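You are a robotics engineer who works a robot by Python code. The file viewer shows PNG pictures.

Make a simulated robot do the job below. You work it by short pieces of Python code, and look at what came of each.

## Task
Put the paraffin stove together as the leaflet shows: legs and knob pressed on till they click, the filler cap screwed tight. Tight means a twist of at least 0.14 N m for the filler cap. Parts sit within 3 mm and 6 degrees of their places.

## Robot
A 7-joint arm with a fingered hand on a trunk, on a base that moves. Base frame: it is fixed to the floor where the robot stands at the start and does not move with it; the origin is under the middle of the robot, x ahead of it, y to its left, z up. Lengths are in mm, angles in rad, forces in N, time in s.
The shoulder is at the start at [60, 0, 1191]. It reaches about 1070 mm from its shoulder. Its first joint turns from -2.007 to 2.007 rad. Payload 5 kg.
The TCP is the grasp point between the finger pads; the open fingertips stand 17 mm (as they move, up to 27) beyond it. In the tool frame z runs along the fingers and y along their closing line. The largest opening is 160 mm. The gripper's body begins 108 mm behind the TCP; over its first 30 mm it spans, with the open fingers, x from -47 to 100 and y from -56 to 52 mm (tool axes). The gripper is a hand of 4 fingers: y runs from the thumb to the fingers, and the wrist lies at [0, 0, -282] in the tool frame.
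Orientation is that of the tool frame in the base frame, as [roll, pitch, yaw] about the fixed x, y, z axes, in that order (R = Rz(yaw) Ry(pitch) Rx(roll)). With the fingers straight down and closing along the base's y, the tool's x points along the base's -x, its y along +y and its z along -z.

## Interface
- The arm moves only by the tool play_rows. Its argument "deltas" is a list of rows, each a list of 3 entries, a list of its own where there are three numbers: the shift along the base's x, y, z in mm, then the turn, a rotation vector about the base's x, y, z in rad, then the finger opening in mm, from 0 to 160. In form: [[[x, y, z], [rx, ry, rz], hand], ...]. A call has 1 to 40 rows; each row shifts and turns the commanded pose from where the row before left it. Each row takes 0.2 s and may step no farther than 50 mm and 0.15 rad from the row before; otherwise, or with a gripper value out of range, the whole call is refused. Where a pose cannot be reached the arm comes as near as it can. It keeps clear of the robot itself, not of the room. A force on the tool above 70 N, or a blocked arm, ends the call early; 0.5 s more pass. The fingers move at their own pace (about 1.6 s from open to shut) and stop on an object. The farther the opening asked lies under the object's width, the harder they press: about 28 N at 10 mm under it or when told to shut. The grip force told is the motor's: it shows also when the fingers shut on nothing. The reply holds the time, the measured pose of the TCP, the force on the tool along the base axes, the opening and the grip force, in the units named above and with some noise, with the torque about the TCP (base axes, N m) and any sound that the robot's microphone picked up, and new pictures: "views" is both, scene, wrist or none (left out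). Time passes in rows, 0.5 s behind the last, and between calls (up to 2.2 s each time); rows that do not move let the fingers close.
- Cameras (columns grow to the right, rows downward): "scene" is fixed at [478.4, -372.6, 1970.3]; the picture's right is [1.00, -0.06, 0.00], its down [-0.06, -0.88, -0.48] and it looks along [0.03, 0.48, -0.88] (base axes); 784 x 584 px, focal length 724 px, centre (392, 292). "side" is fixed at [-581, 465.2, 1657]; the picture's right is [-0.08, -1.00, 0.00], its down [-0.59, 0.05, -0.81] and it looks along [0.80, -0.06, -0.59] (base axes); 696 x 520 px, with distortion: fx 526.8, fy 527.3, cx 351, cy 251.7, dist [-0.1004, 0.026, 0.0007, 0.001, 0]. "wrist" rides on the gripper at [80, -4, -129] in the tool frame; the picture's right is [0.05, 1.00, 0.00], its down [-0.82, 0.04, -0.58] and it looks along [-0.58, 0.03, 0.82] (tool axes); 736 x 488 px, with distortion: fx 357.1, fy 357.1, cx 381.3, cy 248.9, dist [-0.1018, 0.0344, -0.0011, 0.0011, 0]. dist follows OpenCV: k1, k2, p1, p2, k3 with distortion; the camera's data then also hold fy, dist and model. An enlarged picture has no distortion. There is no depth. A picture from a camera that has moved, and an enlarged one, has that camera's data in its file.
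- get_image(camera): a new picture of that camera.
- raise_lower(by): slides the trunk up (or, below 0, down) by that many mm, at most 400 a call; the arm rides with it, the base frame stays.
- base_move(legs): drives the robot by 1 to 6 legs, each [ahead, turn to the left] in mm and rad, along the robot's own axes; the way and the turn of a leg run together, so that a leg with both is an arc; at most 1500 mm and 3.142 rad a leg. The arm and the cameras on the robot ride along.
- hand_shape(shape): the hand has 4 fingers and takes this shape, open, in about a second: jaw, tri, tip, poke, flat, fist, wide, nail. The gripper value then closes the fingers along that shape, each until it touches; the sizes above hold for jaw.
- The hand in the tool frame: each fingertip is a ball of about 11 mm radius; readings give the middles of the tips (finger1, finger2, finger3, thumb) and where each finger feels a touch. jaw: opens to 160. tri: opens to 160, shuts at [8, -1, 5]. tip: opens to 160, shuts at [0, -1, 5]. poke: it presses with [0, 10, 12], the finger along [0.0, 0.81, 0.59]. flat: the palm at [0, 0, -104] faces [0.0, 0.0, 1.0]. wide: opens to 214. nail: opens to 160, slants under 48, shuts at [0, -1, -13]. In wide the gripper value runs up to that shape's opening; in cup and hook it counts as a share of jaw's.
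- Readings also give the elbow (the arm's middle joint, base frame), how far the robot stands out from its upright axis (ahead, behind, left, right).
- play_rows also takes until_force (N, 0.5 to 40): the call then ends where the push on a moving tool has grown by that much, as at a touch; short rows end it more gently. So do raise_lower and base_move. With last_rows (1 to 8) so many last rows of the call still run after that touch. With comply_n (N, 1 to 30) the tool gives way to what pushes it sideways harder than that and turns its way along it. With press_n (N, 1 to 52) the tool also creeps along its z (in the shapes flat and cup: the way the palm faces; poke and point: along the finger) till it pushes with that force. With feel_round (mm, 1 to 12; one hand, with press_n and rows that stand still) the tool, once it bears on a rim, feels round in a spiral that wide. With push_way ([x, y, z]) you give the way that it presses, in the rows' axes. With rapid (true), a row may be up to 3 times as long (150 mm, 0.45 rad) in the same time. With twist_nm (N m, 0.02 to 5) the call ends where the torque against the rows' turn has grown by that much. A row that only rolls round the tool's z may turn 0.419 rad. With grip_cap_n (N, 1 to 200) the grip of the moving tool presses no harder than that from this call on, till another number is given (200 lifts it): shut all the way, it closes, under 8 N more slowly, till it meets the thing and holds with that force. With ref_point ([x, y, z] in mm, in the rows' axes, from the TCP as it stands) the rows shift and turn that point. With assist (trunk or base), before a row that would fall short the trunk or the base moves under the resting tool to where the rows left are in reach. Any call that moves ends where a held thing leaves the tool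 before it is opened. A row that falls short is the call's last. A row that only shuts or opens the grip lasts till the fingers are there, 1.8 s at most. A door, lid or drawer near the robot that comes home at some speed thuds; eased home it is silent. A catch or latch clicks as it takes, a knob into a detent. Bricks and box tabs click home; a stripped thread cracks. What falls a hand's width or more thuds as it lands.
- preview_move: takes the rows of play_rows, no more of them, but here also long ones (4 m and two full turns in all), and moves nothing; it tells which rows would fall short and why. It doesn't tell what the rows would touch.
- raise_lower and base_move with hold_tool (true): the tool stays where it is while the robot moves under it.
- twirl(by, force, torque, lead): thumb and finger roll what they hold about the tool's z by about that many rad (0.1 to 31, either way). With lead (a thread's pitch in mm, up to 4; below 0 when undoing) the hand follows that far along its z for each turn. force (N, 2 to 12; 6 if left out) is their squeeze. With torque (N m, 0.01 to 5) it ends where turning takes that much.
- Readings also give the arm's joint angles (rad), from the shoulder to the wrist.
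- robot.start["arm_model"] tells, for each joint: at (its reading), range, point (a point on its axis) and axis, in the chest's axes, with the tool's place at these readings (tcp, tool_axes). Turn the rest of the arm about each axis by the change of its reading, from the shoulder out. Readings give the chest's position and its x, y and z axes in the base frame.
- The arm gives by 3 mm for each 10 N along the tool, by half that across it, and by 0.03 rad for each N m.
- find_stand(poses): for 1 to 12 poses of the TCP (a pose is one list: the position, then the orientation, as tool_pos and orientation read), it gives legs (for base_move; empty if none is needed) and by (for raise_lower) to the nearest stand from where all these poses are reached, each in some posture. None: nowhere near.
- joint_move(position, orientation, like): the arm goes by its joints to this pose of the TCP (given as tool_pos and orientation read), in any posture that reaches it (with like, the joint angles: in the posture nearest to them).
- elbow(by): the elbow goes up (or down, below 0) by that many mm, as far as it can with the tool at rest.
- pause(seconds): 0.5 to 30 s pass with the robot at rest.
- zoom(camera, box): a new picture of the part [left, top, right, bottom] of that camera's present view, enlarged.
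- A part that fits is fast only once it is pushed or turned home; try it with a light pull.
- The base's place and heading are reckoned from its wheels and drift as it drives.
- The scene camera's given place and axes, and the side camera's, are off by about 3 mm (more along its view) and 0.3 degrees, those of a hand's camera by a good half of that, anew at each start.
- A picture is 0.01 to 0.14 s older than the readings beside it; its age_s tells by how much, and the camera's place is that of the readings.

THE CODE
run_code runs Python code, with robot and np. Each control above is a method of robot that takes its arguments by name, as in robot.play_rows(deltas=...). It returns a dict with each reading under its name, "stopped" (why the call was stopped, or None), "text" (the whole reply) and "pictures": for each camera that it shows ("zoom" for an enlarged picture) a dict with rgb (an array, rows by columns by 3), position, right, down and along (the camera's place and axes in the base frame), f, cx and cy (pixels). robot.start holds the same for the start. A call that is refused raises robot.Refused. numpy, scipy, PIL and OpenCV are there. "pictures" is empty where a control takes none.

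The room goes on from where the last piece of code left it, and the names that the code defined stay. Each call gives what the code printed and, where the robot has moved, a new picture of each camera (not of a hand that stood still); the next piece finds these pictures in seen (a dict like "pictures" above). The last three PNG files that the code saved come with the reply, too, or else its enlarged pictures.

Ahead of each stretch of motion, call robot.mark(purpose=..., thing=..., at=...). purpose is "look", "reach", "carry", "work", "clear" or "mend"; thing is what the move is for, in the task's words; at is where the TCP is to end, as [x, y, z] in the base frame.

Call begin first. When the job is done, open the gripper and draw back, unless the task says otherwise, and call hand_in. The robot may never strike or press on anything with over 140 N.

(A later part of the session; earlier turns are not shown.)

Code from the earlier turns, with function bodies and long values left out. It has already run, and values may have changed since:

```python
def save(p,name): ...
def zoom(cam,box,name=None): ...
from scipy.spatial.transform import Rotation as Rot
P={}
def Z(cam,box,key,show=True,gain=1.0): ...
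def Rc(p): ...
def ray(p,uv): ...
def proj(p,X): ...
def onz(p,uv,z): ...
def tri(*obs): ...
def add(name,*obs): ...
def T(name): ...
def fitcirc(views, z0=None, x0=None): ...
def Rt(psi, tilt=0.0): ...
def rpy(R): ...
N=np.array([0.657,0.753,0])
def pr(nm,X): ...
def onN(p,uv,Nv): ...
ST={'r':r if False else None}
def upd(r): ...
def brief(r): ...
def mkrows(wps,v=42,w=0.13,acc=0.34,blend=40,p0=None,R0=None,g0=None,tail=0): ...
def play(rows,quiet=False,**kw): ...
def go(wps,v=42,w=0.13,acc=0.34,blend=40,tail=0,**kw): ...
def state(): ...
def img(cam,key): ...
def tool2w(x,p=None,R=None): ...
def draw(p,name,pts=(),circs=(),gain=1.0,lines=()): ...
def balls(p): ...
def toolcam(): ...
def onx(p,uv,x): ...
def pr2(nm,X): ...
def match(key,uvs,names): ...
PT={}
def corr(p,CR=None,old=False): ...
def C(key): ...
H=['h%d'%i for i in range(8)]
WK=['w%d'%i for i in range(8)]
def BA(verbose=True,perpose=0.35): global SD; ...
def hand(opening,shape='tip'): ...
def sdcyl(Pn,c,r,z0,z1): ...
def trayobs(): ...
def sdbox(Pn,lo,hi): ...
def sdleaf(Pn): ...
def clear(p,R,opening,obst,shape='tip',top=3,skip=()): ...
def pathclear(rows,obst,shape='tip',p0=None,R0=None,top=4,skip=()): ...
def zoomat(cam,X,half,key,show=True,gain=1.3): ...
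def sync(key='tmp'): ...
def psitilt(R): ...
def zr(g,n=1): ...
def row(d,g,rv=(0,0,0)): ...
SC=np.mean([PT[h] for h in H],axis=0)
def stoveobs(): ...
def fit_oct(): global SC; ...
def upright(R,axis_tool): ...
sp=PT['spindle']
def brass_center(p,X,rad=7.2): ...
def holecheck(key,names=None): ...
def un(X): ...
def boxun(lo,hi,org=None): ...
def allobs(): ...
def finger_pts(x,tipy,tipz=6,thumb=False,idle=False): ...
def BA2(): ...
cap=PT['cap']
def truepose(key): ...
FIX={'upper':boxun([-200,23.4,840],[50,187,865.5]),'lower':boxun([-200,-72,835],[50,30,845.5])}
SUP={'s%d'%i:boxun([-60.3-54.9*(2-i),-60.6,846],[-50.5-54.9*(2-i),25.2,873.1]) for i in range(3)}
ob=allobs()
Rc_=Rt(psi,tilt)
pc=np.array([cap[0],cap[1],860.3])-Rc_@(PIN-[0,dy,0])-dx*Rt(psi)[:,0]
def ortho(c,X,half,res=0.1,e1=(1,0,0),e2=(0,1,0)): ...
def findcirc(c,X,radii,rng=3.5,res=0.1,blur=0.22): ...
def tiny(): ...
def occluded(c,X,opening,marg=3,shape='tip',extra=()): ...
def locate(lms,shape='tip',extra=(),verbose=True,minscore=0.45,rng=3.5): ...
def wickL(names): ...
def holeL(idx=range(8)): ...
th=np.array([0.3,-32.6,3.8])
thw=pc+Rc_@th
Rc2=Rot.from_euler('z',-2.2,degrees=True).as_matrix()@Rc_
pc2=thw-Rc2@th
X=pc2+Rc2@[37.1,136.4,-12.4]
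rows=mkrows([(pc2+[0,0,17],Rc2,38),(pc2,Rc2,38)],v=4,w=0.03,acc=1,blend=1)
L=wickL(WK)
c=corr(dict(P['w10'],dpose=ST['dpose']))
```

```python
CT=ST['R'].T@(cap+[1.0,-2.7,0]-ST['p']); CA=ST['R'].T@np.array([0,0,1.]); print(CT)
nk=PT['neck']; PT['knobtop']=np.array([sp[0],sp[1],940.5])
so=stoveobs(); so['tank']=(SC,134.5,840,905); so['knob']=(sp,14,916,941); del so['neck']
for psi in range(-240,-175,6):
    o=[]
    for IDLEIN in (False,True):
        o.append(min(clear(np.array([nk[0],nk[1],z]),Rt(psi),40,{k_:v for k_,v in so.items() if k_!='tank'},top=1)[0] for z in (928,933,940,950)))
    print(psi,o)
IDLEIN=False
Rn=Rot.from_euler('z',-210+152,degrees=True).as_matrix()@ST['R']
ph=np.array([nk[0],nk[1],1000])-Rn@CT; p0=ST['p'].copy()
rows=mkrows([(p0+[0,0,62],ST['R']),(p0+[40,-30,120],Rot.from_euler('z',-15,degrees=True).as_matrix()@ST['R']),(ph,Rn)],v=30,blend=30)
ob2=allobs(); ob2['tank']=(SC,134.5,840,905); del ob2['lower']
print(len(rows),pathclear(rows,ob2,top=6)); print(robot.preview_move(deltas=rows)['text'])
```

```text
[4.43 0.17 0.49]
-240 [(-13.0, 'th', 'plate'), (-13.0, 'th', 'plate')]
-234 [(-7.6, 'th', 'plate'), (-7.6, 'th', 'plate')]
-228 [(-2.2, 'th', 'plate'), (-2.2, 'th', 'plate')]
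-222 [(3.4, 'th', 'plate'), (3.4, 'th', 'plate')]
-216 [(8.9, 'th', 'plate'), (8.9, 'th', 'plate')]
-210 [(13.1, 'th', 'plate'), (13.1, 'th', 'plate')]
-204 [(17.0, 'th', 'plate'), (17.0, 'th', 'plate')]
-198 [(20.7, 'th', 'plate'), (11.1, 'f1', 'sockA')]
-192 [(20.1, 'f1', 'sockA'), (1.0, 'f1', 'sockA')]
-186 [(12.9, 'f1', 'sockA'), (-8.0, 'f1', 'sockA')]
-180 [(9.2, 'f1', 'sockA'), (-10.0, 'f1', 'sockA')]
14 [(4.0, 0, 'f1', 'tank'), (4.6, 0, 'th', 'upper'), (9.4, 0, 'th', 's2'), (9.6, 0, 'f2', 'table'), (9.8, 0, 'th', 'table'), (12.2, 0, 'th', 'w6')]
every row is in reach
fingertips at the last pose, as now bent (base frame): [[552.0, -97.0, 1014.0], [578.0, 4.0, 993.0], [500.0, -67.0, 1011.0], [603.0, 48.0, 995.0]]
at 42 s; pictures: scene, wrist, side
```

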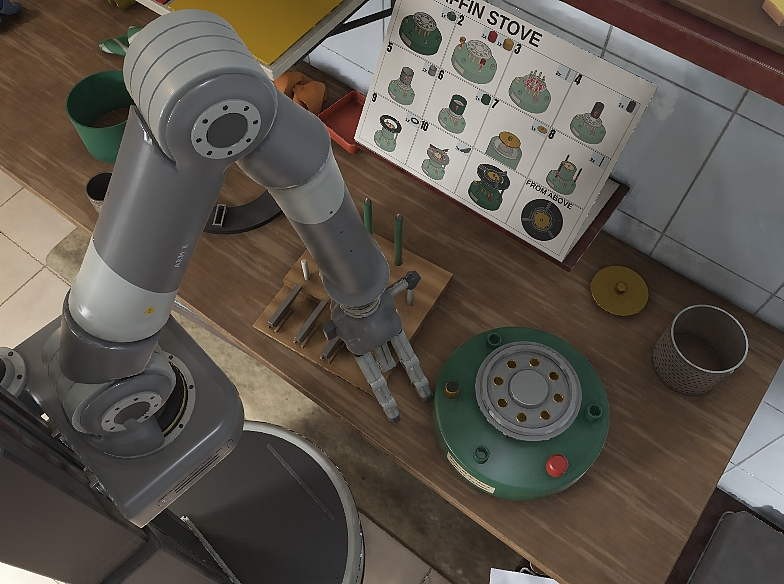

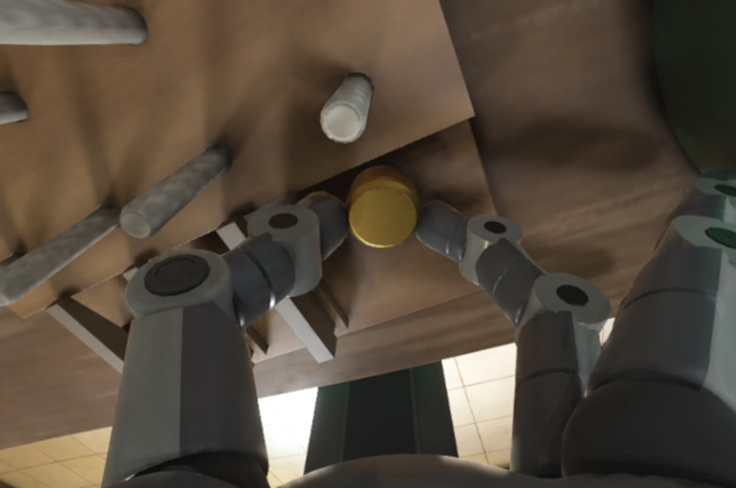

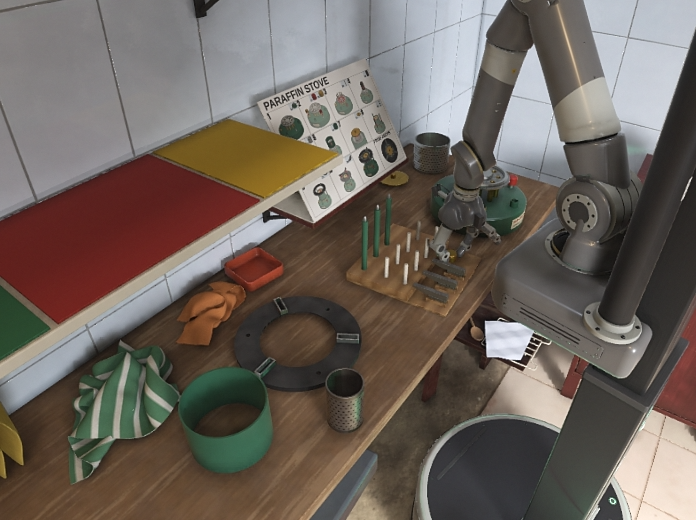

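```python
def safeplay(rows,**kw):
    t=robot.preview_move(deltas=rows[:40])['text']
    if not t.startswith('every row is in reach'): print('PREVIEW:',t); return None
    return play(rows,**kw)
Rn=Rot.from_euler('z',-201+152,degrees=True).as_matrix()@ST['R']
ph=np.array([nk[0],nk[1],990])-Rn@CT
rows=mkrows([(p0+[0,0,62],ST['R']),(p0+[35,-25,112],Rot.from_euler('z',-15,degrees=True).as_matrix()@ST['R']),(ph,Rn)],v=30,blend=30)
print(pathclear(rows,ob2,top=8)[3:])
robot.mark(purpose='carry',thing='filler cap',at=[float(nk[0]),float(nk[1]),932.])
r=safeplay(rows)
L=holeL(); L['sockA']=(PT['sockA'],(7,11.2)); L['sockB']=(PT['sockB'],(7,11.2)); locate(L); print(ST['p']-ph,psitilt(ST['R']))
def WZ(box,key):
    p=Z('wrist',box,key,show=False); p['dpose']=ST['dpose']; return corr(p)
c=WZ([300,120,470,260],'w11'); ct=tool2w(CT); ca=ST['R']@CA; print(findcirc(c,ct,(13.75,)))
draw(c,'a.png',circs=[(ct,13.75,ca),(ct-2.25*ca,16,ca),(ct-19.5*ca,16,ca),(nk,8),(nk-[0,0,2.5],11)],gain=1.5)
q=zoomat('side',ct-[0,0,35],35,'d7',show=False); draw(C('d7'),'b.png',circs=[(ct,13.75,ca),(ct-19.5*ca,16,ca),(nk,8)],gain=1.5)
```

```text
[(9.7, 0, 'f2', 'table'), (9.9, 0, 'th', 'table'), (12.2, 0, 'th', 'w6'), (16.4, 3, 'f1', 'neck'), (26.6, 11, 'th', 'plate')]
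t 45.2 pos [590.7, 25.1, 989.6] psi 159.0 z [ 0.07 -0.02 -1.  ] F [0.1, -0.8, -1.0] M [-0.02, 0.01, 0.01] w 27.4 ff 6.2 stop None
    fingertips: [[29.1, 105.0, 1.2], [-0.7, 22.6, 6.1], [-30.8, 94.5, 4.9], [0.3, -26.2, 3.5]]
    touch: [-, [2.1, 14.4, 5.4], -, [2.5, -16.7, 3.3]]
    joint angles: [0.143, 0.271, -0.442, 2.236, -0.026, 0.698, 1.765]
    joints allow a turn about the tool's z of: [3.316, -5.585]
    stops so far: 1
locate [-0.05  0.58 -1.23  0.67  0.32  4.59] [('H0', 0.91, 0.06), ('H1', 0.66, 0.13), ('sockA', 0.57, 0.16), ('sockB', 0.64, 0.67)]
[ 1.32 -0.53 -1.99] (np.float64(159.32225804071578), np.float64(-4.062508958131878), np.float64(-0.48996872571767813))
(array([ 1.1, -0.5,  0. ]), 0.7576829791069031)
at 45 s; pictures: scene, wrist, side, t.png, a.png, b.png
```

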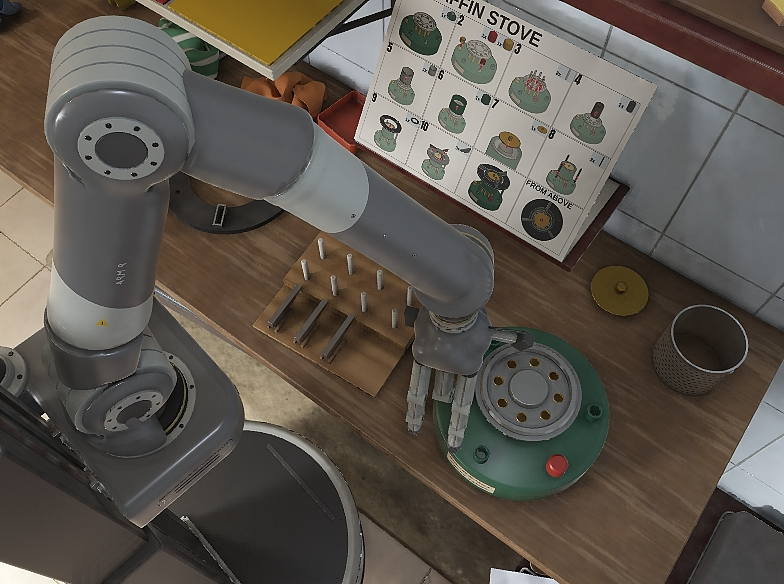

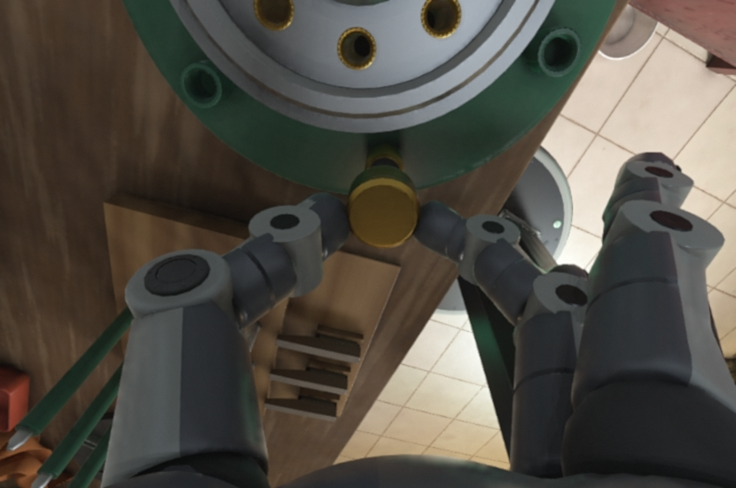

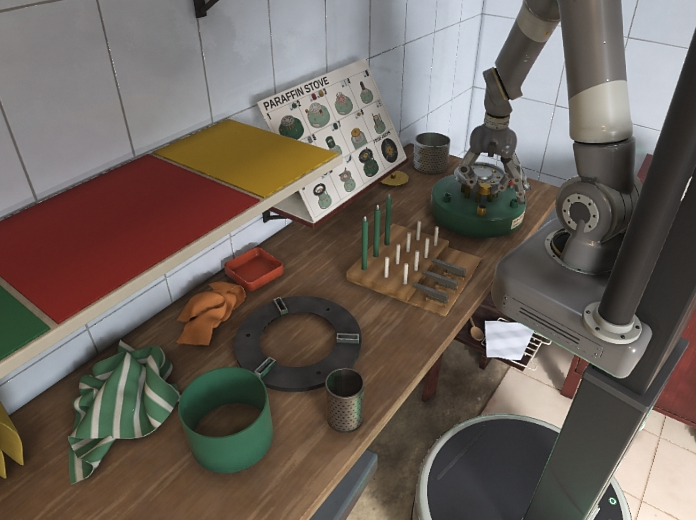

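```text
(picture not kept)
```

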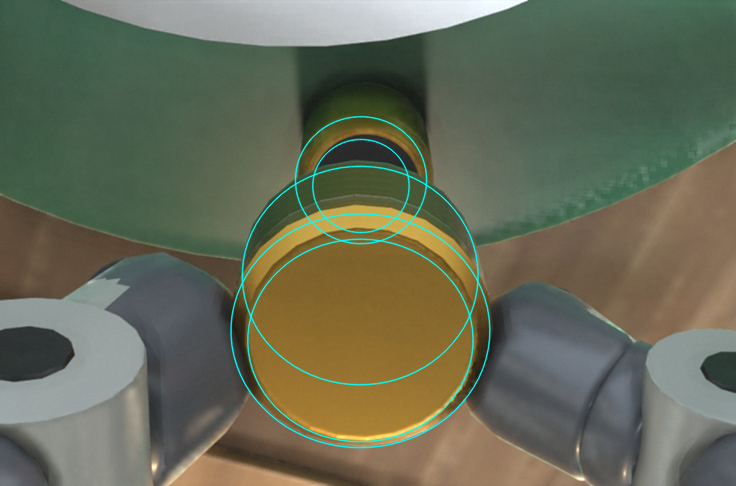

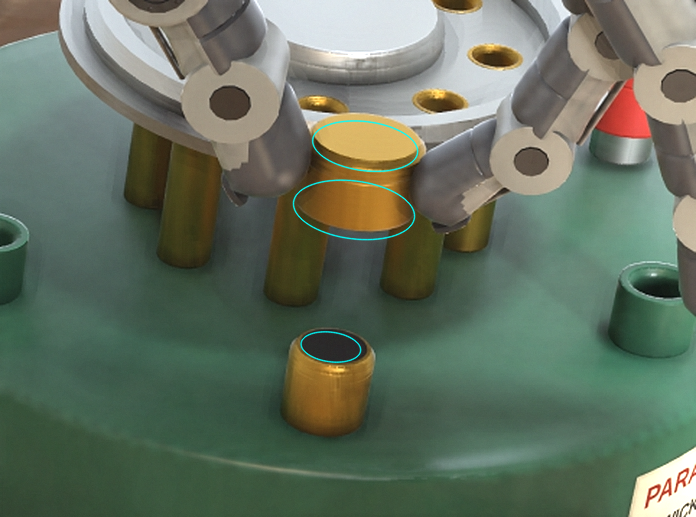

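```python
def circ2(cams,X,radii,rng=3.5):
    obs=[]
    for c in cams:
        d,s=findcirc(c,X,radii,rng=rng); obs.append((c,proj(c,X+d))); print('  d',d[:2],round(s,2),end='')
    return tri(*obs)
cw=corr(P['w11']); cd=C('d7')
X,e=circ2([cw,cd],ct,(13.75,),rng=6); print('cap',X-ct,e)
Xn,e=circ2([cw,cd],nk,(8.3,),rng=2); print('neck',Xn-nk,e)
for k_ in ['sB','w9b','dA','w1z']: print(k_,findcirc(C(k_),nk,(8.3,),rng=2))
q=zoomat('scene',SC,70,'s12',show=False); print([findcirc(C('s12'),PT['H%d'%i],(7.75,),rng=3)[0][:2]-findcirc(C('sA'),PT['H%d'%i],(7.75,),rng=3)[0][:2] for i in (2,3,4,5)])
draw(cd,'b.png',circs=[(X,13.75,ca),(X-19.5*ca,16,ca),(Xn,8.3)],gain=1.5)
draw(cw,'a.png',circs=[(X,13.75,ca),(X-2.25*ca,16,ca),(X-19.5*ca,16,ca),(Xn,8.3)],gain=1.5)
```

```text
d [ 1.1 -0.5] 0.76  d [ 5.  -1.9] 0.72cap [ 1.92 -0.75  1.75] [0.02, 0.02]
  d [ 0.5 -1. ] 0.38  d [ 0.8 -1. ] 0.63neck [ 0.56 -0.97  0.14] [0.05, 0.05]
sB (array([-0.1, -0.4,  0. ]), 0.6708858609199524)
w9b (array([-0.8, -0.4,  0. ]), 0.5338980555534363)
dA (array([ 0.8, -1.3,  0. ]), 0.5817815065383911)
w1z (array([0.7, 0.5, 0. ]), 0.6361358165740967)
[array([-0.1,  0. ]), array([0., 0.]), array([-0.1,  0. ]), array([0., 0.])]
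at 45 s; pictures: b.png, a.png
```

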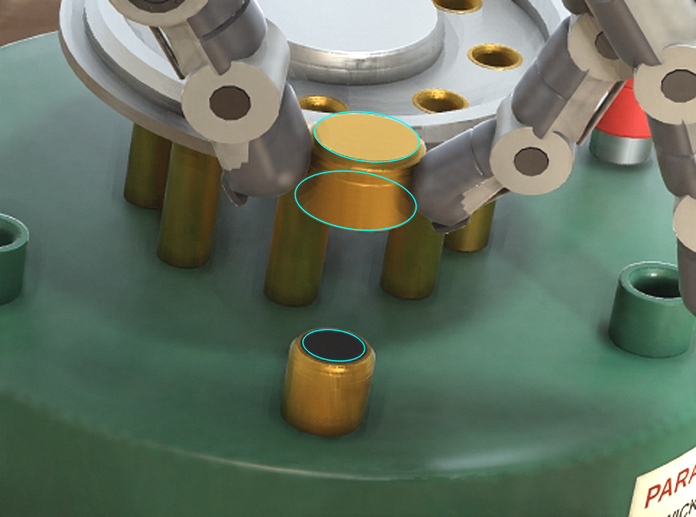

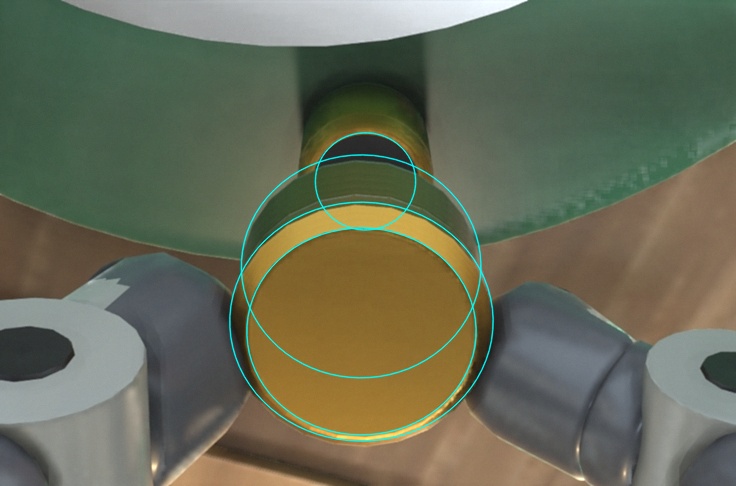

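```python
PT['neckf']=Xn; nk=Xn
CT=ST['R'].T@(X-ST['p']); CB=CT-19.5*CA+np.array([-0.6,0,0])
Rn=upright(ST['R'],CT-CB); tg=np.array([nk[0],nk[1],nk[2]+5])-Rn@CB
r=go([(tg,Rn)],v=16,acc=0.5,quiet=True)
L=holeL(); L['sockA']=(PT['sockA'],(7,11.2)); L['sockB']=(PT['sockB'],(7,11.2)); locate(L); e=tool2w(CB)-nk; print('err',e)
if np.hypot(e[0],e[1])<3:
    r=play([row([-e[0],-e[1],-2],20)]+[row([0,0,-2.5],20) for _ in range(9)],until_force=3)
    locate(L); print('cap bottom rel neck top',tool2w(CB)-nk)
ct=tool2w(CT); ca=ST['R']@(CT-CB)/19.5
q=zoomat('side',nk,28,'d7',show=False); draw(C('d7'),'b.png',circs=[(ct,13.75,ca),(nk-[0,0,22],11)],gain=1.5)
```

```text
locate [ 0.46  0.94 -0.35  0.54  0.03  5.86] [('H0', 0.94, 0.12), ('sockA', 0.55, 0.19), ('sockB', 0.59, 0.45)]
err [-2.18 -0.28  5.32]
t 48.5 pos [585.8, 24.6, 938.3] psi 158.8 z [ 0.09 -0.03 -1.  ] F [-1.6, 0.5, 0.1] M [0.0, 0.01, -0.01] w 26.5 ff 7.9 stop stopped in row 6: the force on the tool changed by as much as was asked; the commanded pose now lies on the row's line, as far along as the tool got
    fingertips: [[29.1, 105.0, 1.2], [-0.7, 22.6, 6.1], [-30.2, 94.9, 5.4], [0.3, -26.2, 3.5]]
    touch: [-, [2.0, 13.9, 5.1], -, [1.9, -16.4, 4.8]]
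    joint angles: [0.175, 0.375, -0.398, 2.276, 0.098, 0.518, 1.765]
    joints allow a turn about the tool's z of: [2.793, -5.76]
    stops so far: 1
    stopped in row 6: the force on the tool changed by as much as was asked; the commanded pose now lies on the row's line, as far along as the tool got
locate [ 0.96  0.77 -1.5   0.45 -0.03  5.63] [('H0', 0.9, 0.17), ('sockA', 0.54, 0.19), ('sockB', 0.5, 0.55)]
cap bottom rel neck top [-0.57  0.12 -6.8 ]
at 48 s; pictures: scene, wrist, side, t.png, b.png
```

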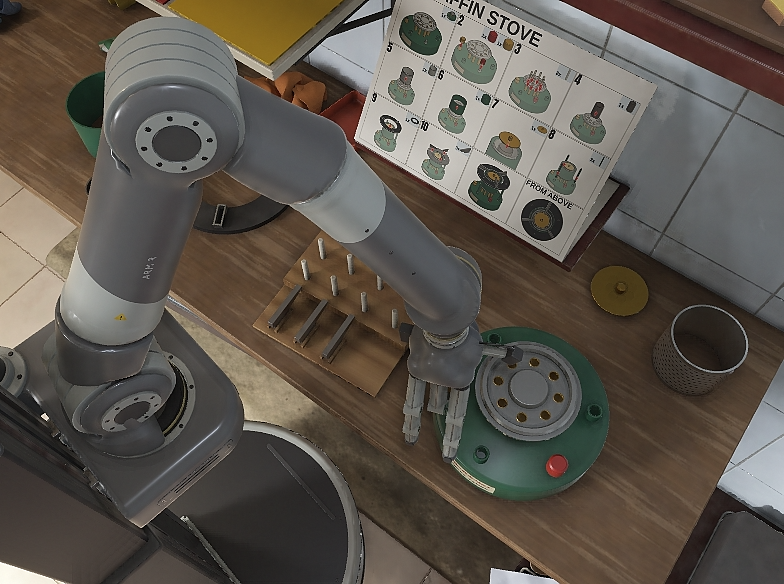

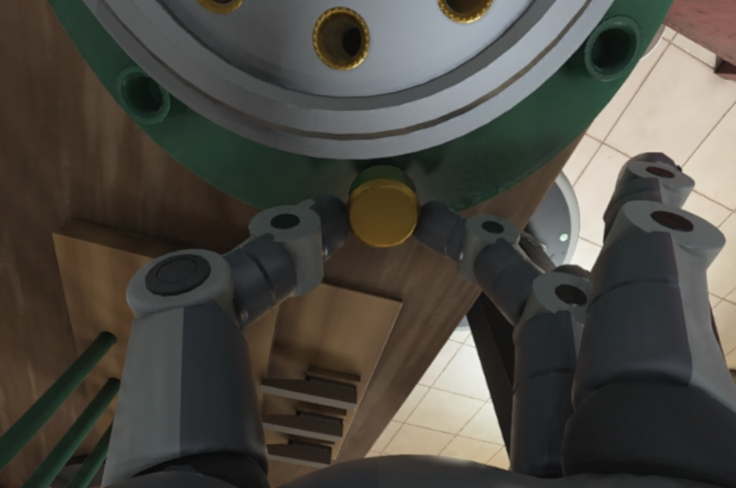

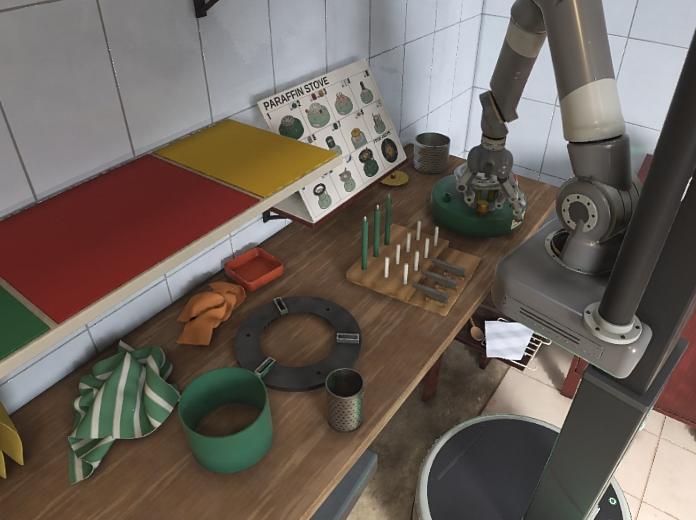

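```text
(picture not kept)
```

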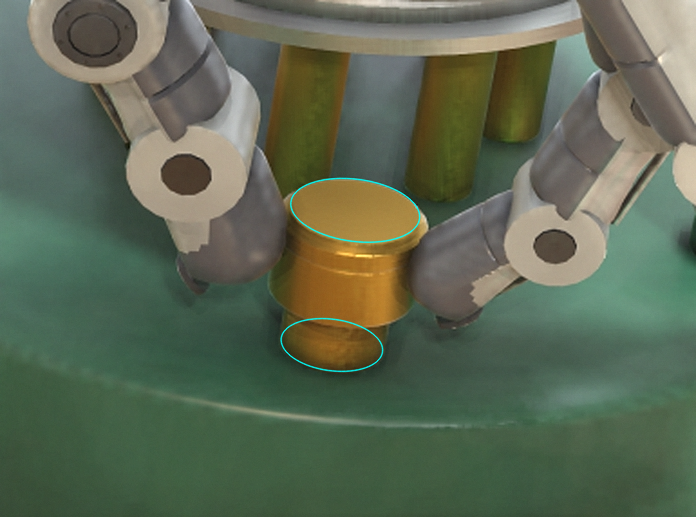

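```python
robot.mark(purpose='work',thing='filler cap',at=[float(nk[0]),float(nk[1]),935.])
r=play(zr(38,1),quiet=True,grip_cap_n=200)
Rn=Rt(-201); tg=np.array([nk[0],nk[1],ct[2]-8.5])-Rn@np.array([0,-0.6,5])
r=go([(tg,Rn,38)],v=6,w=0.05,acc=1,quiet=True)
locate(L); print(ST['p']-tg,psitilt(ST['R']))
c=WZ([300,150,470,280],'w11'); Xc=np.array([nk[0],nk[1],ct[2]]); d,s=findcirc(c,Xc,(13.75,)); print(d,s,'cap in tool',ST['R'].T@(Xc+d-ST['p']))
q=zoomat('side',nk,28,'d7',show=False); draw(C('d7'),'b.png',circs=[(Xc,13.75),(Xc-[0,0,19.5],16)],gain=1.5)
```

```text
locate [ 1.57  1.27 -0.54  0.3  -0.3   0.16] [('H0', 0.91, 0.07), ('H1', 0.67, 0.15)]
[0.62 1.99 0.74] (np.float64(159.22253382798675), np.float64(-0.20835504657699586), np.float64(0.29931851443697366))
[-1.4  0.6  0. ] 0.8809554576873779 cap in tool [-1.38  1.43 -2.76]
at 51 s; pictures: scene, wrist, side, t.png, b.png
```

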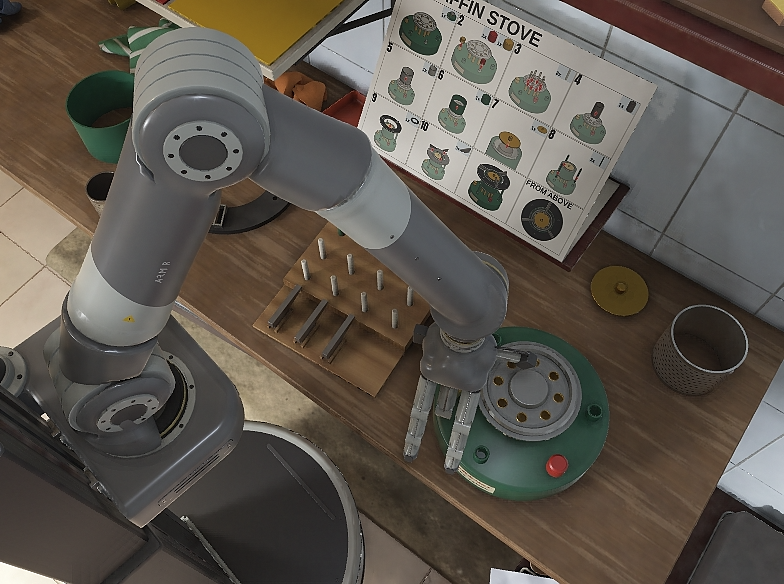

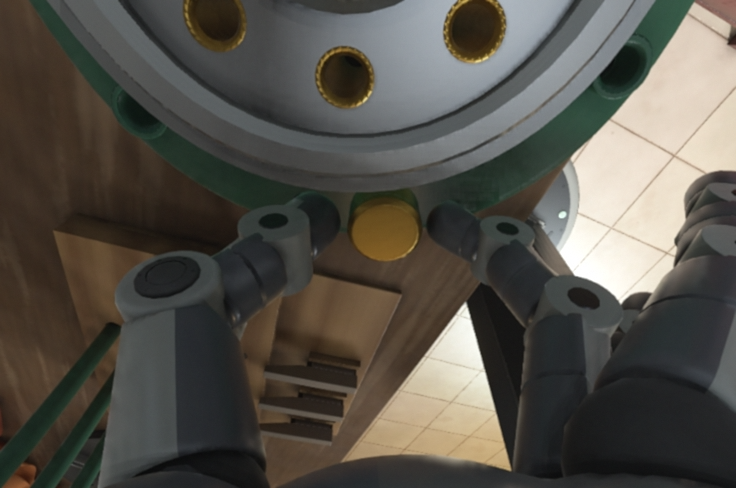

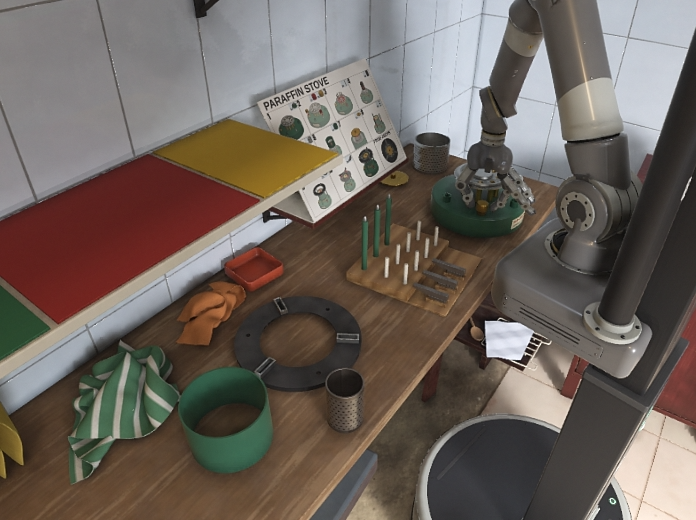

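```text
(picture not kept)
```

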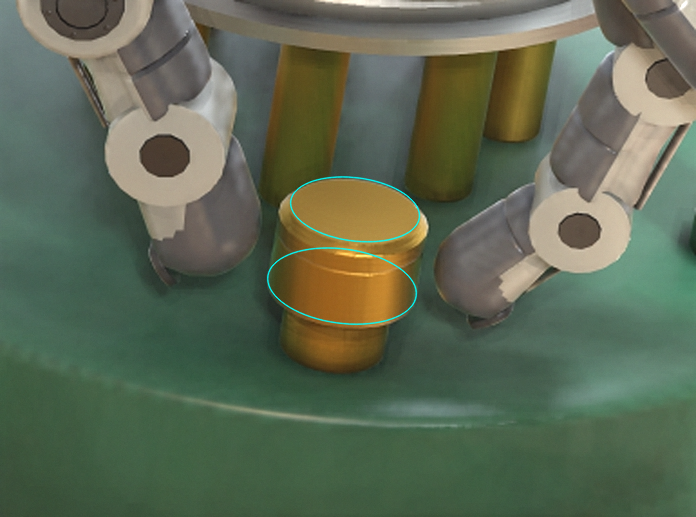

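```python
r=play([row(ST['R']@np.array([-1.2,1.8,0.5]),38)],quiet=True)
r=upd(robot.twirl(by=10.0,force=10,torque=0.2,lead=2.5)); brief(r)
q=zoomat('side',nk,28,'d7',show=False); draw(C('d7'),'b.png',circs=[(Xc,13.75),(Xc-[0,0,19.5],16)],gain=1.5)
```

```text
t 100.3 pos [570.9, 53.3, 929.9] psi 80.4 z [-0.01 -0.07 -1.  ] F [-0.1, 1.2, -0.6] M [0.01, 0.02, 0.01] w 0.0 ff 9.9 stop the grip shut on nothing
    mean force: [0.02, -0.05, -0.06]
    fingertips: [[30.0, 94.9, 6.2], [0.3, 5.5, 5.8], [-30.4, 94.7, 4.7], [0.6, -11.0, 3.9]]
    joint angles: [-0.394, 0.639, -0.974, 2.215, 0.518, 0.822, 2.704]
    stops so far: 1
    fingers rolled: 0.541
    strokes: 1
    stopped: the grip shut on nothing
at 100 s; pictures: scene, wrist, side, b.png
```

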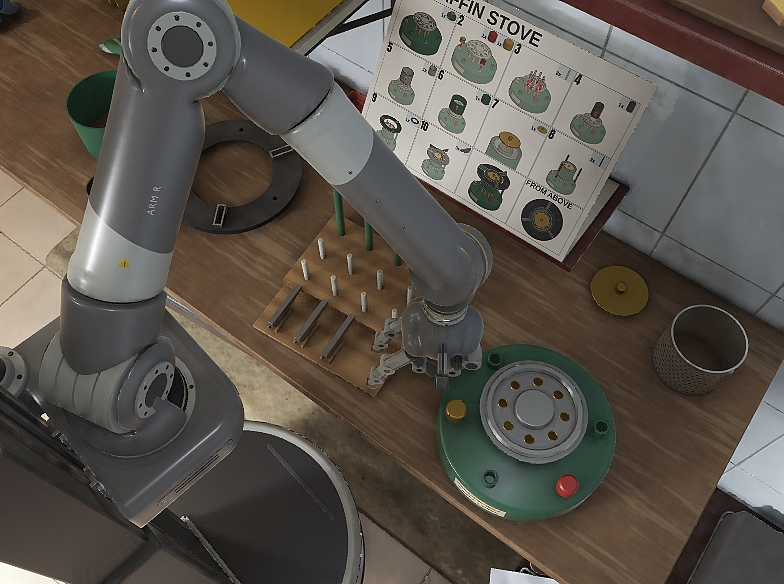

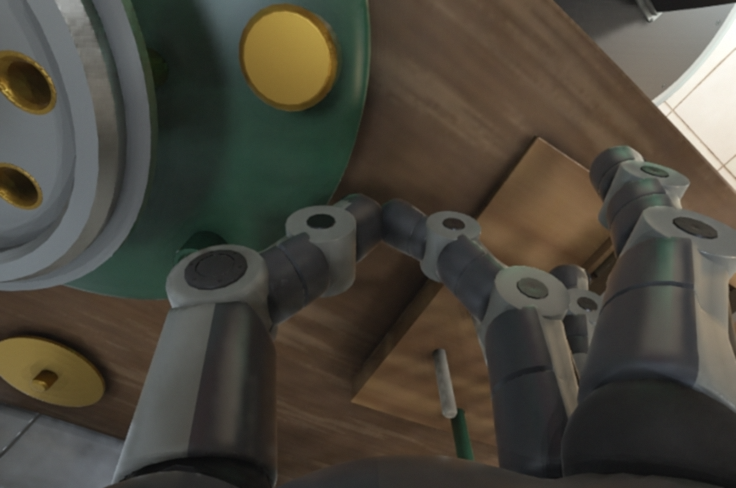

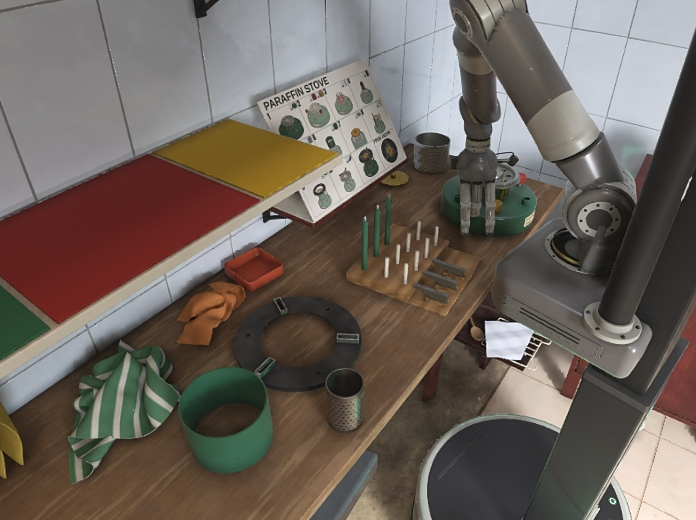

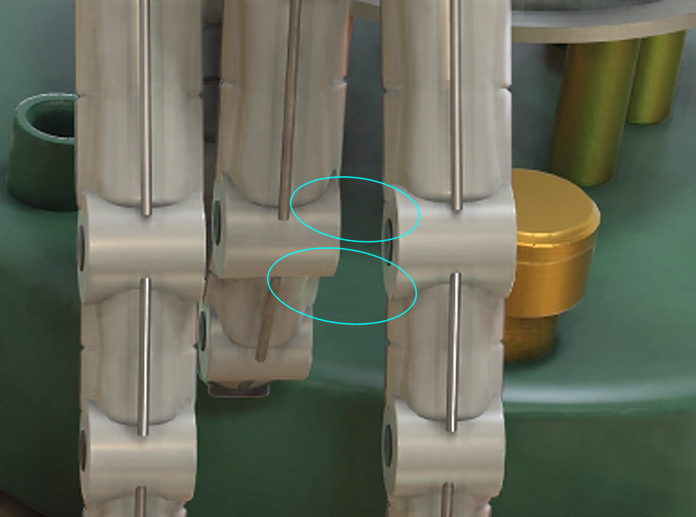

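```python
print(r['text']); print([k_ for k_ in r.keys()])
Z('scene',[425,335,625,530],'s13',gain=1.3)
Z('side',[430,150,546,245],'d13',gain=1.3)
Z('wrist',[0,0,400,300],'w13',gain=1.3)
```

```text
time_s: 100.3
tool_pos: [570.9, 53.3, 929.9]
orientation: [3.139, -0.074, -1.738]
contact_force: [-0.1, 1.2, -0.6]
mean force: [0.02, -0.05, -0.06]
moment: [0.01, 0.02, 0.01]
grip_width: 0.0
finger_force: 9.9
shape: tip
fingertips: [[30.0, 94.9, 6.2], [0.3, 5.5, 5.8], [-30.4, 94.7, 4.7], [0.6, -11.0, 3.9]]
joint angles: [-0.394, 0.639, -0.974, 2.215, 0.518, 0.822, 2.704]
elbow: [312.7, 176.0, 1488.6]
trunk travel left (down, up): [-800.0, 190.0]
robot x, y, heading: [123.8, -68.1, 0.701]
stands out: [499.0, 302.0, 345.0, 345.0]
chest position: [125.2, -70.2, 1192.0]
chest axes: [[0.7647, 0.6444, -0.0001], [-0.6444, 0.7647, 0.0], [0.0, 0.0001, 1.0]]
stops so far: 1
fingers rolled: 0.541
strokes: 1
stopped: the grip shut on nothing
['stopped', 'text', 'time_s', 'tool_pos', 'orientation', 'contact_force', 'mean force', 'moment', 'grip_width', 'finger_force', 'shape', 'fingertips', 'joint angles', 'elbow', 'trunk travel left (down, up)', 'robot x, y, heading', 'stands out', 'chest position', 'chest axes', 'stops so far', 'fingers rolled', 'strokes', 'pictures']
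at 100 s; pictures: s13.png, d13.png, w13.png
```

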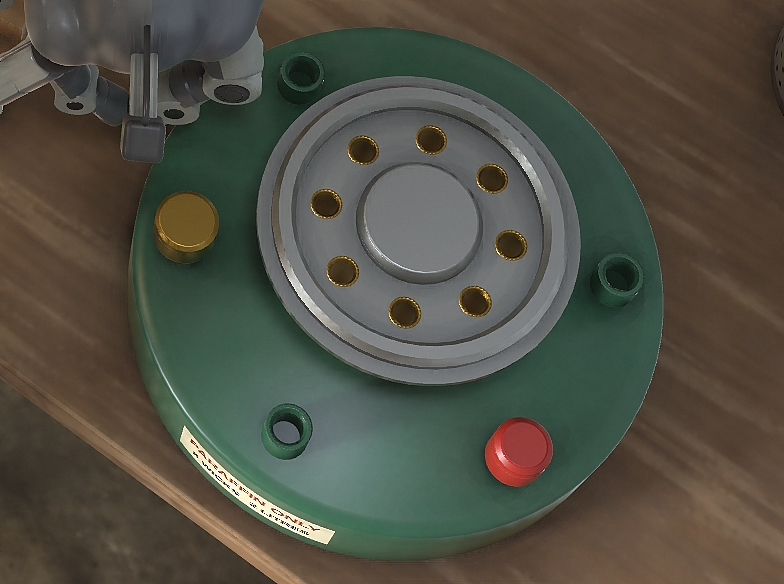

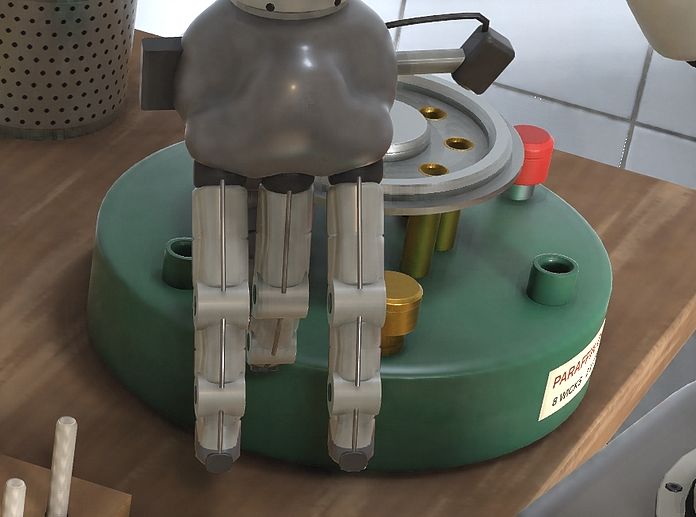

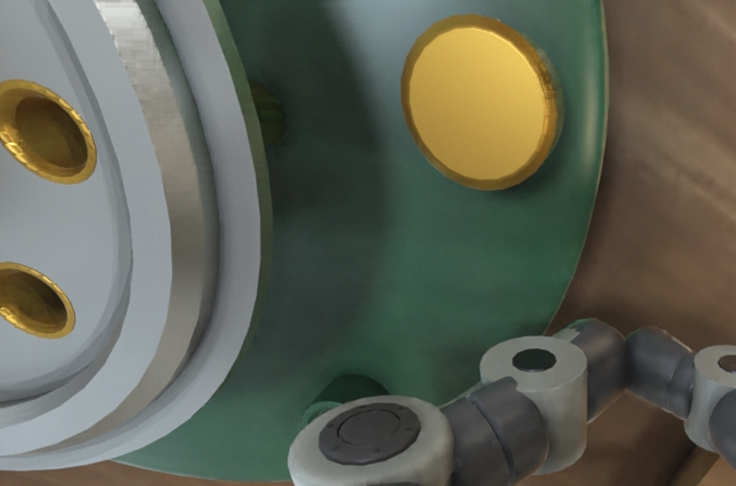

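```python
STV=H+['H%d'%i for i in range(8)]+['sockA','sockB','sockC','neck','neckf','spindle','collar','boss','knobtop']
PT0={k_:PT[k_].copy() for k_ in STV}; SC0=SC.copy()
ref={i:PT0['H%d'%i]+findcirc(C('sA'),PT0['H%d'%i],(7.75,),rng=2)[0] for i in range(8)}
hs2=[(326,203),(342,271),(404,312),(475,301),(511,245),(492,178),(431,139),(363,150)]
new={}
for i,uv in enumerate(hs2):
    X=onz(C('s13'),uv,SC0[2]); new[i]=X+findcirc(C('s13'),X,(7.75,),rng=2)[0]
def rigid(A,B):
    A=np.array(A)[:,:2];B=np.array(B)[:,:2];a=A-A.mean(0);b=B-B.mean(0)
    th=np.arctan2((a[:,0]*b[:,1]-a[:,1]*b[:,0]).sum(),(a*b).sum()); R2=np.array([[np.cos(th),-np.sin(th)],[np.sin(th),np.cos(th)]]); t=B.mean(0)-R2@A.mean(0)
    return th,R2,t,np.abs(A@R2.T+t-B).max()
def movestove(R2,t):
    global SC
    for k_ in STV: PT[k_]=np.append(R2@PT[k_][:2]+t,PT[k_][2])
    SC=np.append(R2@SC[:2]+t,SC[2])
th,R2,t,e=rigid([ref[i] for i in range(8)],[new[i] for i in range(8)]); movestove(R2,t)
print('turn',np.degrees(th),'shift',SC-SC0,np.linalg.norm(SC-SC0),e,'edge margin',SC@N-134.5-280)
for s in ['sockA','sockB','sockC']:
    d,sc_=findcirc(C('s13'),PT[s],(7,11.2),rng=3); X=PT[s]+d; dd=X-SC; print(s,d,round(sc_,2),np.hypot(*dd[:2]),np.degrees(np.arctan2(dd[1],dd[0])))
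nk=PT['neckf']; Xc=np.array([nk[0],nk[1],939]); sync(); X,e=circ2([C('s13'),C('d13'),C('w13')],Xc,(13.75,),rng=5); print('cap',X,X-nk,e)
dd=nk-SC; print('neck',np.hypot(*dd[:2]),np.degrees(np.arctan2(dd[1],dd[0])))
q=zoomat('side',nk,28,'d7',show=False); draw(C('d7'),'b.png',circs=[(Xc,13.75),(Xc-[0,0,19.5],16),(nk-[0,0,22],11)],gain=1.5)
q=zoomat('scene',PT['w5'],110,'s14',show=False); print([(w,findcirc(C('s14'),PT[w]-[0,0,.5],(3.4,4.5),rng=3)[0][:2]) for w in WK])
```

```text
turn 3.6308975194914037 shift [  3.17 -31.93   0.  ] 32.09027487032357 0.08810493889494353 edge margin 23.316003301025717
sockA [ 0.  -0.7  0. ] 0.56 108.10066967077495 -129.46349444346313
sockB [ 0.8 -0.4  0. ] 0.49 107.68751058498864 110.74302097903545
sockC [-0.4 -0.8  0. ] 0.55 107.81975937204155 -9.917498489128803
  d [-1.3  0.1] 0.7  d [-0.9  0.1] 0.46  d [-2.  -1.1] 0.91cap [594.84 -15.2  939.26] [-1.57 -0.28 12.86] [0.36, 0.61, 0.95]
neck 109.15977673845586 170.52524686275106
[('w0', array([0.2, 0.5])), ('w1', array([-0.1,  0.5])), ('w2', array([0.1, 0.4])), ('w3', array([0. , 0.2])), ('w4', array([-0.4,  0.3])), ('w5', array([0. , 0.3])), ('w6', array([0.1, 0.2])), ('w7', array([-0.2,  0.2]))]
at 100 s; pictures: b.png
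```

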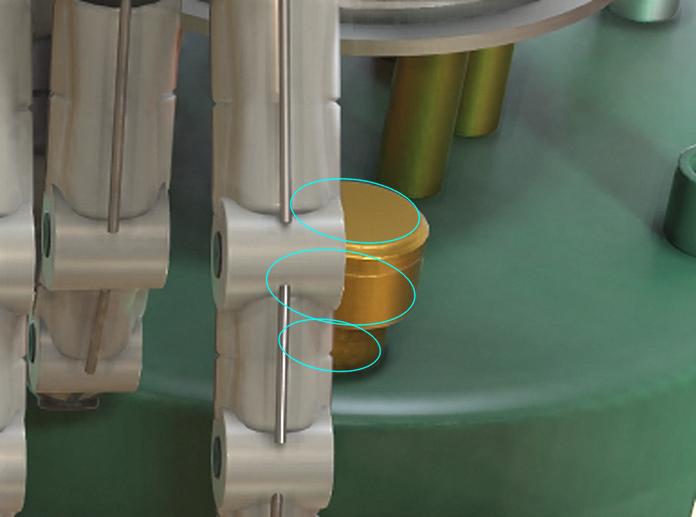

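```python
def polar(r_,az,z): return np.array([SC[0]+r_*np.cos(np.radians(az)),SC[1]+r_*np.sin(np.radians(az)),z])
for s,az in (('sockA',-129.5),('sockB',110.5),('sockC',-9.5)): PT[s]=polar(108,az,922.7)
PT['neck']=PT['neckf']=nk=polar(110.2,170.6,926.4); PT['spindle']=polar(109.8,-69.6,932); PT['knobtop']=polar(109.8,-69.6,940.5)
def stoveobs():
    o={'tank':(SC,134.5,840,905),'plate':(SC,79.5,958,964),'ridge':(SC,71,958,971),'boss':(SC,31,958,974),'tubes':(SC,52,900,960),'knob':(PT['spindle'],14,900,941)}
    for s in ('sockA','sockB','sockC'): o[s]=(PT[s],12,900,923)
    return o
def allobs():
    o=trayobs();o.update(stoveobs());o.update(FIX);o.update(SUP);return o
_hand=hand
def hand(opening,shape='tip'):
    h=_hand(opening,shape); h['palm']=np.concatenate([h['palm'],[(-52,0,-140,17)]])
    if shape=='tip' and not IDLEIN:
        for nm,x in (('f1',30),('f3',-30)): h[nm]=np.concatenate([h[nm],[(x+5,134,-12,3),(x-5,134,-12,3)]])
    return h
ob=allobs(); PINC=np.array([0,-0.8,5.])
def capclear(psi,tilt,z=931,roll=0):
    global IDLEIN
    R=Rt(psi,tilt); o=[]
    for IDLEIN,op in ((False,39),(True,28)): o.append(clear(np.array([nk[0],nk[1],z])-R@PINC,R,op,ob,top=1)[0])
    IDLEIN=False; return min(o)
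for tilt in (0,-25,-35,-45,-55,-65):
    cs=[(psi,capclear(psi,tilt)) for psi in range(-270,-160,3)]; ok=[p_ for p_,c in cs if c[0]>=4]
    print(tilt,(ok[0],ok[-1],len(ok)*3) if ok else None,[c for p_,c in cs if ok and p_ in (ok[0]-3,ok[-1]+3)])
print(clear(ST['p'],ST['R'],0,ob,top=4))
```

```text
0 (-216, -189, 30) [(3.2, 'th', 'plate'), (0.6, 'f1', 'sockA')]
-25 (-231, -171, 63) [(3.8, 'th', 'plate'), (3.8, 'f3', 'tank')]
-35 (-237, -177, 63) [(3.2, 'th', 'plate'), (3.9, 'f3', 'tank')]
-45 (-243, -180, 66) [(2.6, 'th', 'plate'), (2.8, 'f3', 'tank')]
-55 (-249, -183, 69) [(2.3, 'th', 'plate'), (2.3, 'f3', 'tank')]
-65 (-249, -186, 66) [(-2.2, 'wrist', 'leg2'), (2.2, 'f3', 'tank')]
[(10.3, 'th', 'tank'), (17.2, 'th', 'plate'), (21.6, 'th', 'ridge'), (25.9, 'f2', 'tank')]
at 100 s; pictures: none, as the robot has not moved
```

```python
for tilt in (-12,-16,-20):
    for z in (931,926):
        print(tilt,z,[(psi,)+capclear(psi,tilt,z)[:2] for psi in (-170,-175,-180,-185,-215,-220,-225)])
TL=-18
def cappose(psi,z,dy=0):
    R=Rt(psi,TL); return np.array([nk[0],nk[1],z])-R@PINC,R
ST['g']=0
pA,RA=cappose(-178,930.5); pH,RH=cappose(-200,975)
rows=mkrows([(ST['p']+[-8,0,42],Rt(-268,-6),15),(pH+[-6,3,0],RH,40),(pA+[0,0,22],RA,40)],v=25,blend=20)
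print(len(rows),pathclear(rows,dict(ob,cap=(nk,16,919,939)),top=5))
def arc(psi0,psi1,z0,z1,g,step=0.12,ease=True):
    nrow=int(np.ceil(abs(np.radians(psi1-psi0))/step))+(1 if ease else 0); s=np.arange(nrow+1)/nrow
    if ease:
        wv=np.ones(nrow);wv[0]=wv[-1]=0.5; s=np.concatenate([[0],np.cumsum(wv)])/wv.sum()
    out=[];pp,Rp=cappose(psi0,z0)
    for a in s[1:]:
        p_,R_=cappose(psi0+(psi1-psi0)*a,z0+(z1-z0)*a); out.append(row(p_-pp,g,Rot.from_matrix(R_@Rp.T).as_rotvec())); pp,Rp=p_,R_
    return out
print(robot.preview_move(deltas=rows+[row([0,0,-22],40)]+arc(-178,-222,930.5,930,40))['text'])
```

```text
-12 931 [(-170, 2.4, 'f1'), (-175, 3.2, 'f1'), (-180, 3.2, 'f1'), (-185, 5.1, 'f1'), (-215, 12.3, 'th'), (-220, 8.7, 'th'), (-225, 4.9, 'th')]
-12 926 [(-170, -1.6, 'f1'), (-175, -1.8, 'f1'), (-180, -1.8, 'f1'), (-185, 0.9, 'f1'), (-215, 9.0, 'f2'), (-220, 9.0, 'f2'), (-225, 5.2, 'th')]
-16 931 [(-170, 4.4, 'f1'), (-175, 5.3, 'f1'), (-180, 5.3, 'f1'), (-185, 7.1, 'f1'), (-215, 13.9, 'th'), (-220, 10.3, 'th'), (-225, 6.8, 'th')]
-16 926 [(-170, 0.4, 'f1'), (-175, 0.3, 'f1'), (-180, 0.3, 'f1'), (-185, 2.8, 'f1'), (-215, 9.0, 'f2'), (-220, 9.0, 'f2'), (-225, 7.2, 'th')]
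-20 931 [(-170, 5.9, 'f1'), (-175, 7.3, 'f1'), (-180, 7.3, 'f1'), (-185, 9.2, 'f1'), (-215, 13.9, 'th'), (-220, 11.9, 'th'), (-225, 8.4, 'th')]
-20 926 [(-170, 2.3, 'f1'), (-175, 2.3, 'f1'), (-180, 2.3, 'f1'), (-185, 4.8, 'f1'), (-215, 8.9, 'th'), (-220, 8.9, 'th'), (-225, 8.9, 'th')]
17 [(8.4, 16, 'f2', 'cap'), (8.7, 16, 'th', 'cap'), (11.4, 0, 'th', 'tank'), (18.3, 16, 'f2', 'plate'), (18.5, 0, 'th', 'plate')]
every row is in reach
fingertips at the last pose, as now bent (base frame): [[553.0, -104.0, 940.0], [591.0, -20.0, 929.0], [511.0, -66.0, 921.0], [602.0, -7.0, 931.0]]
at 100 s; pictures: scene, wrist, side
```

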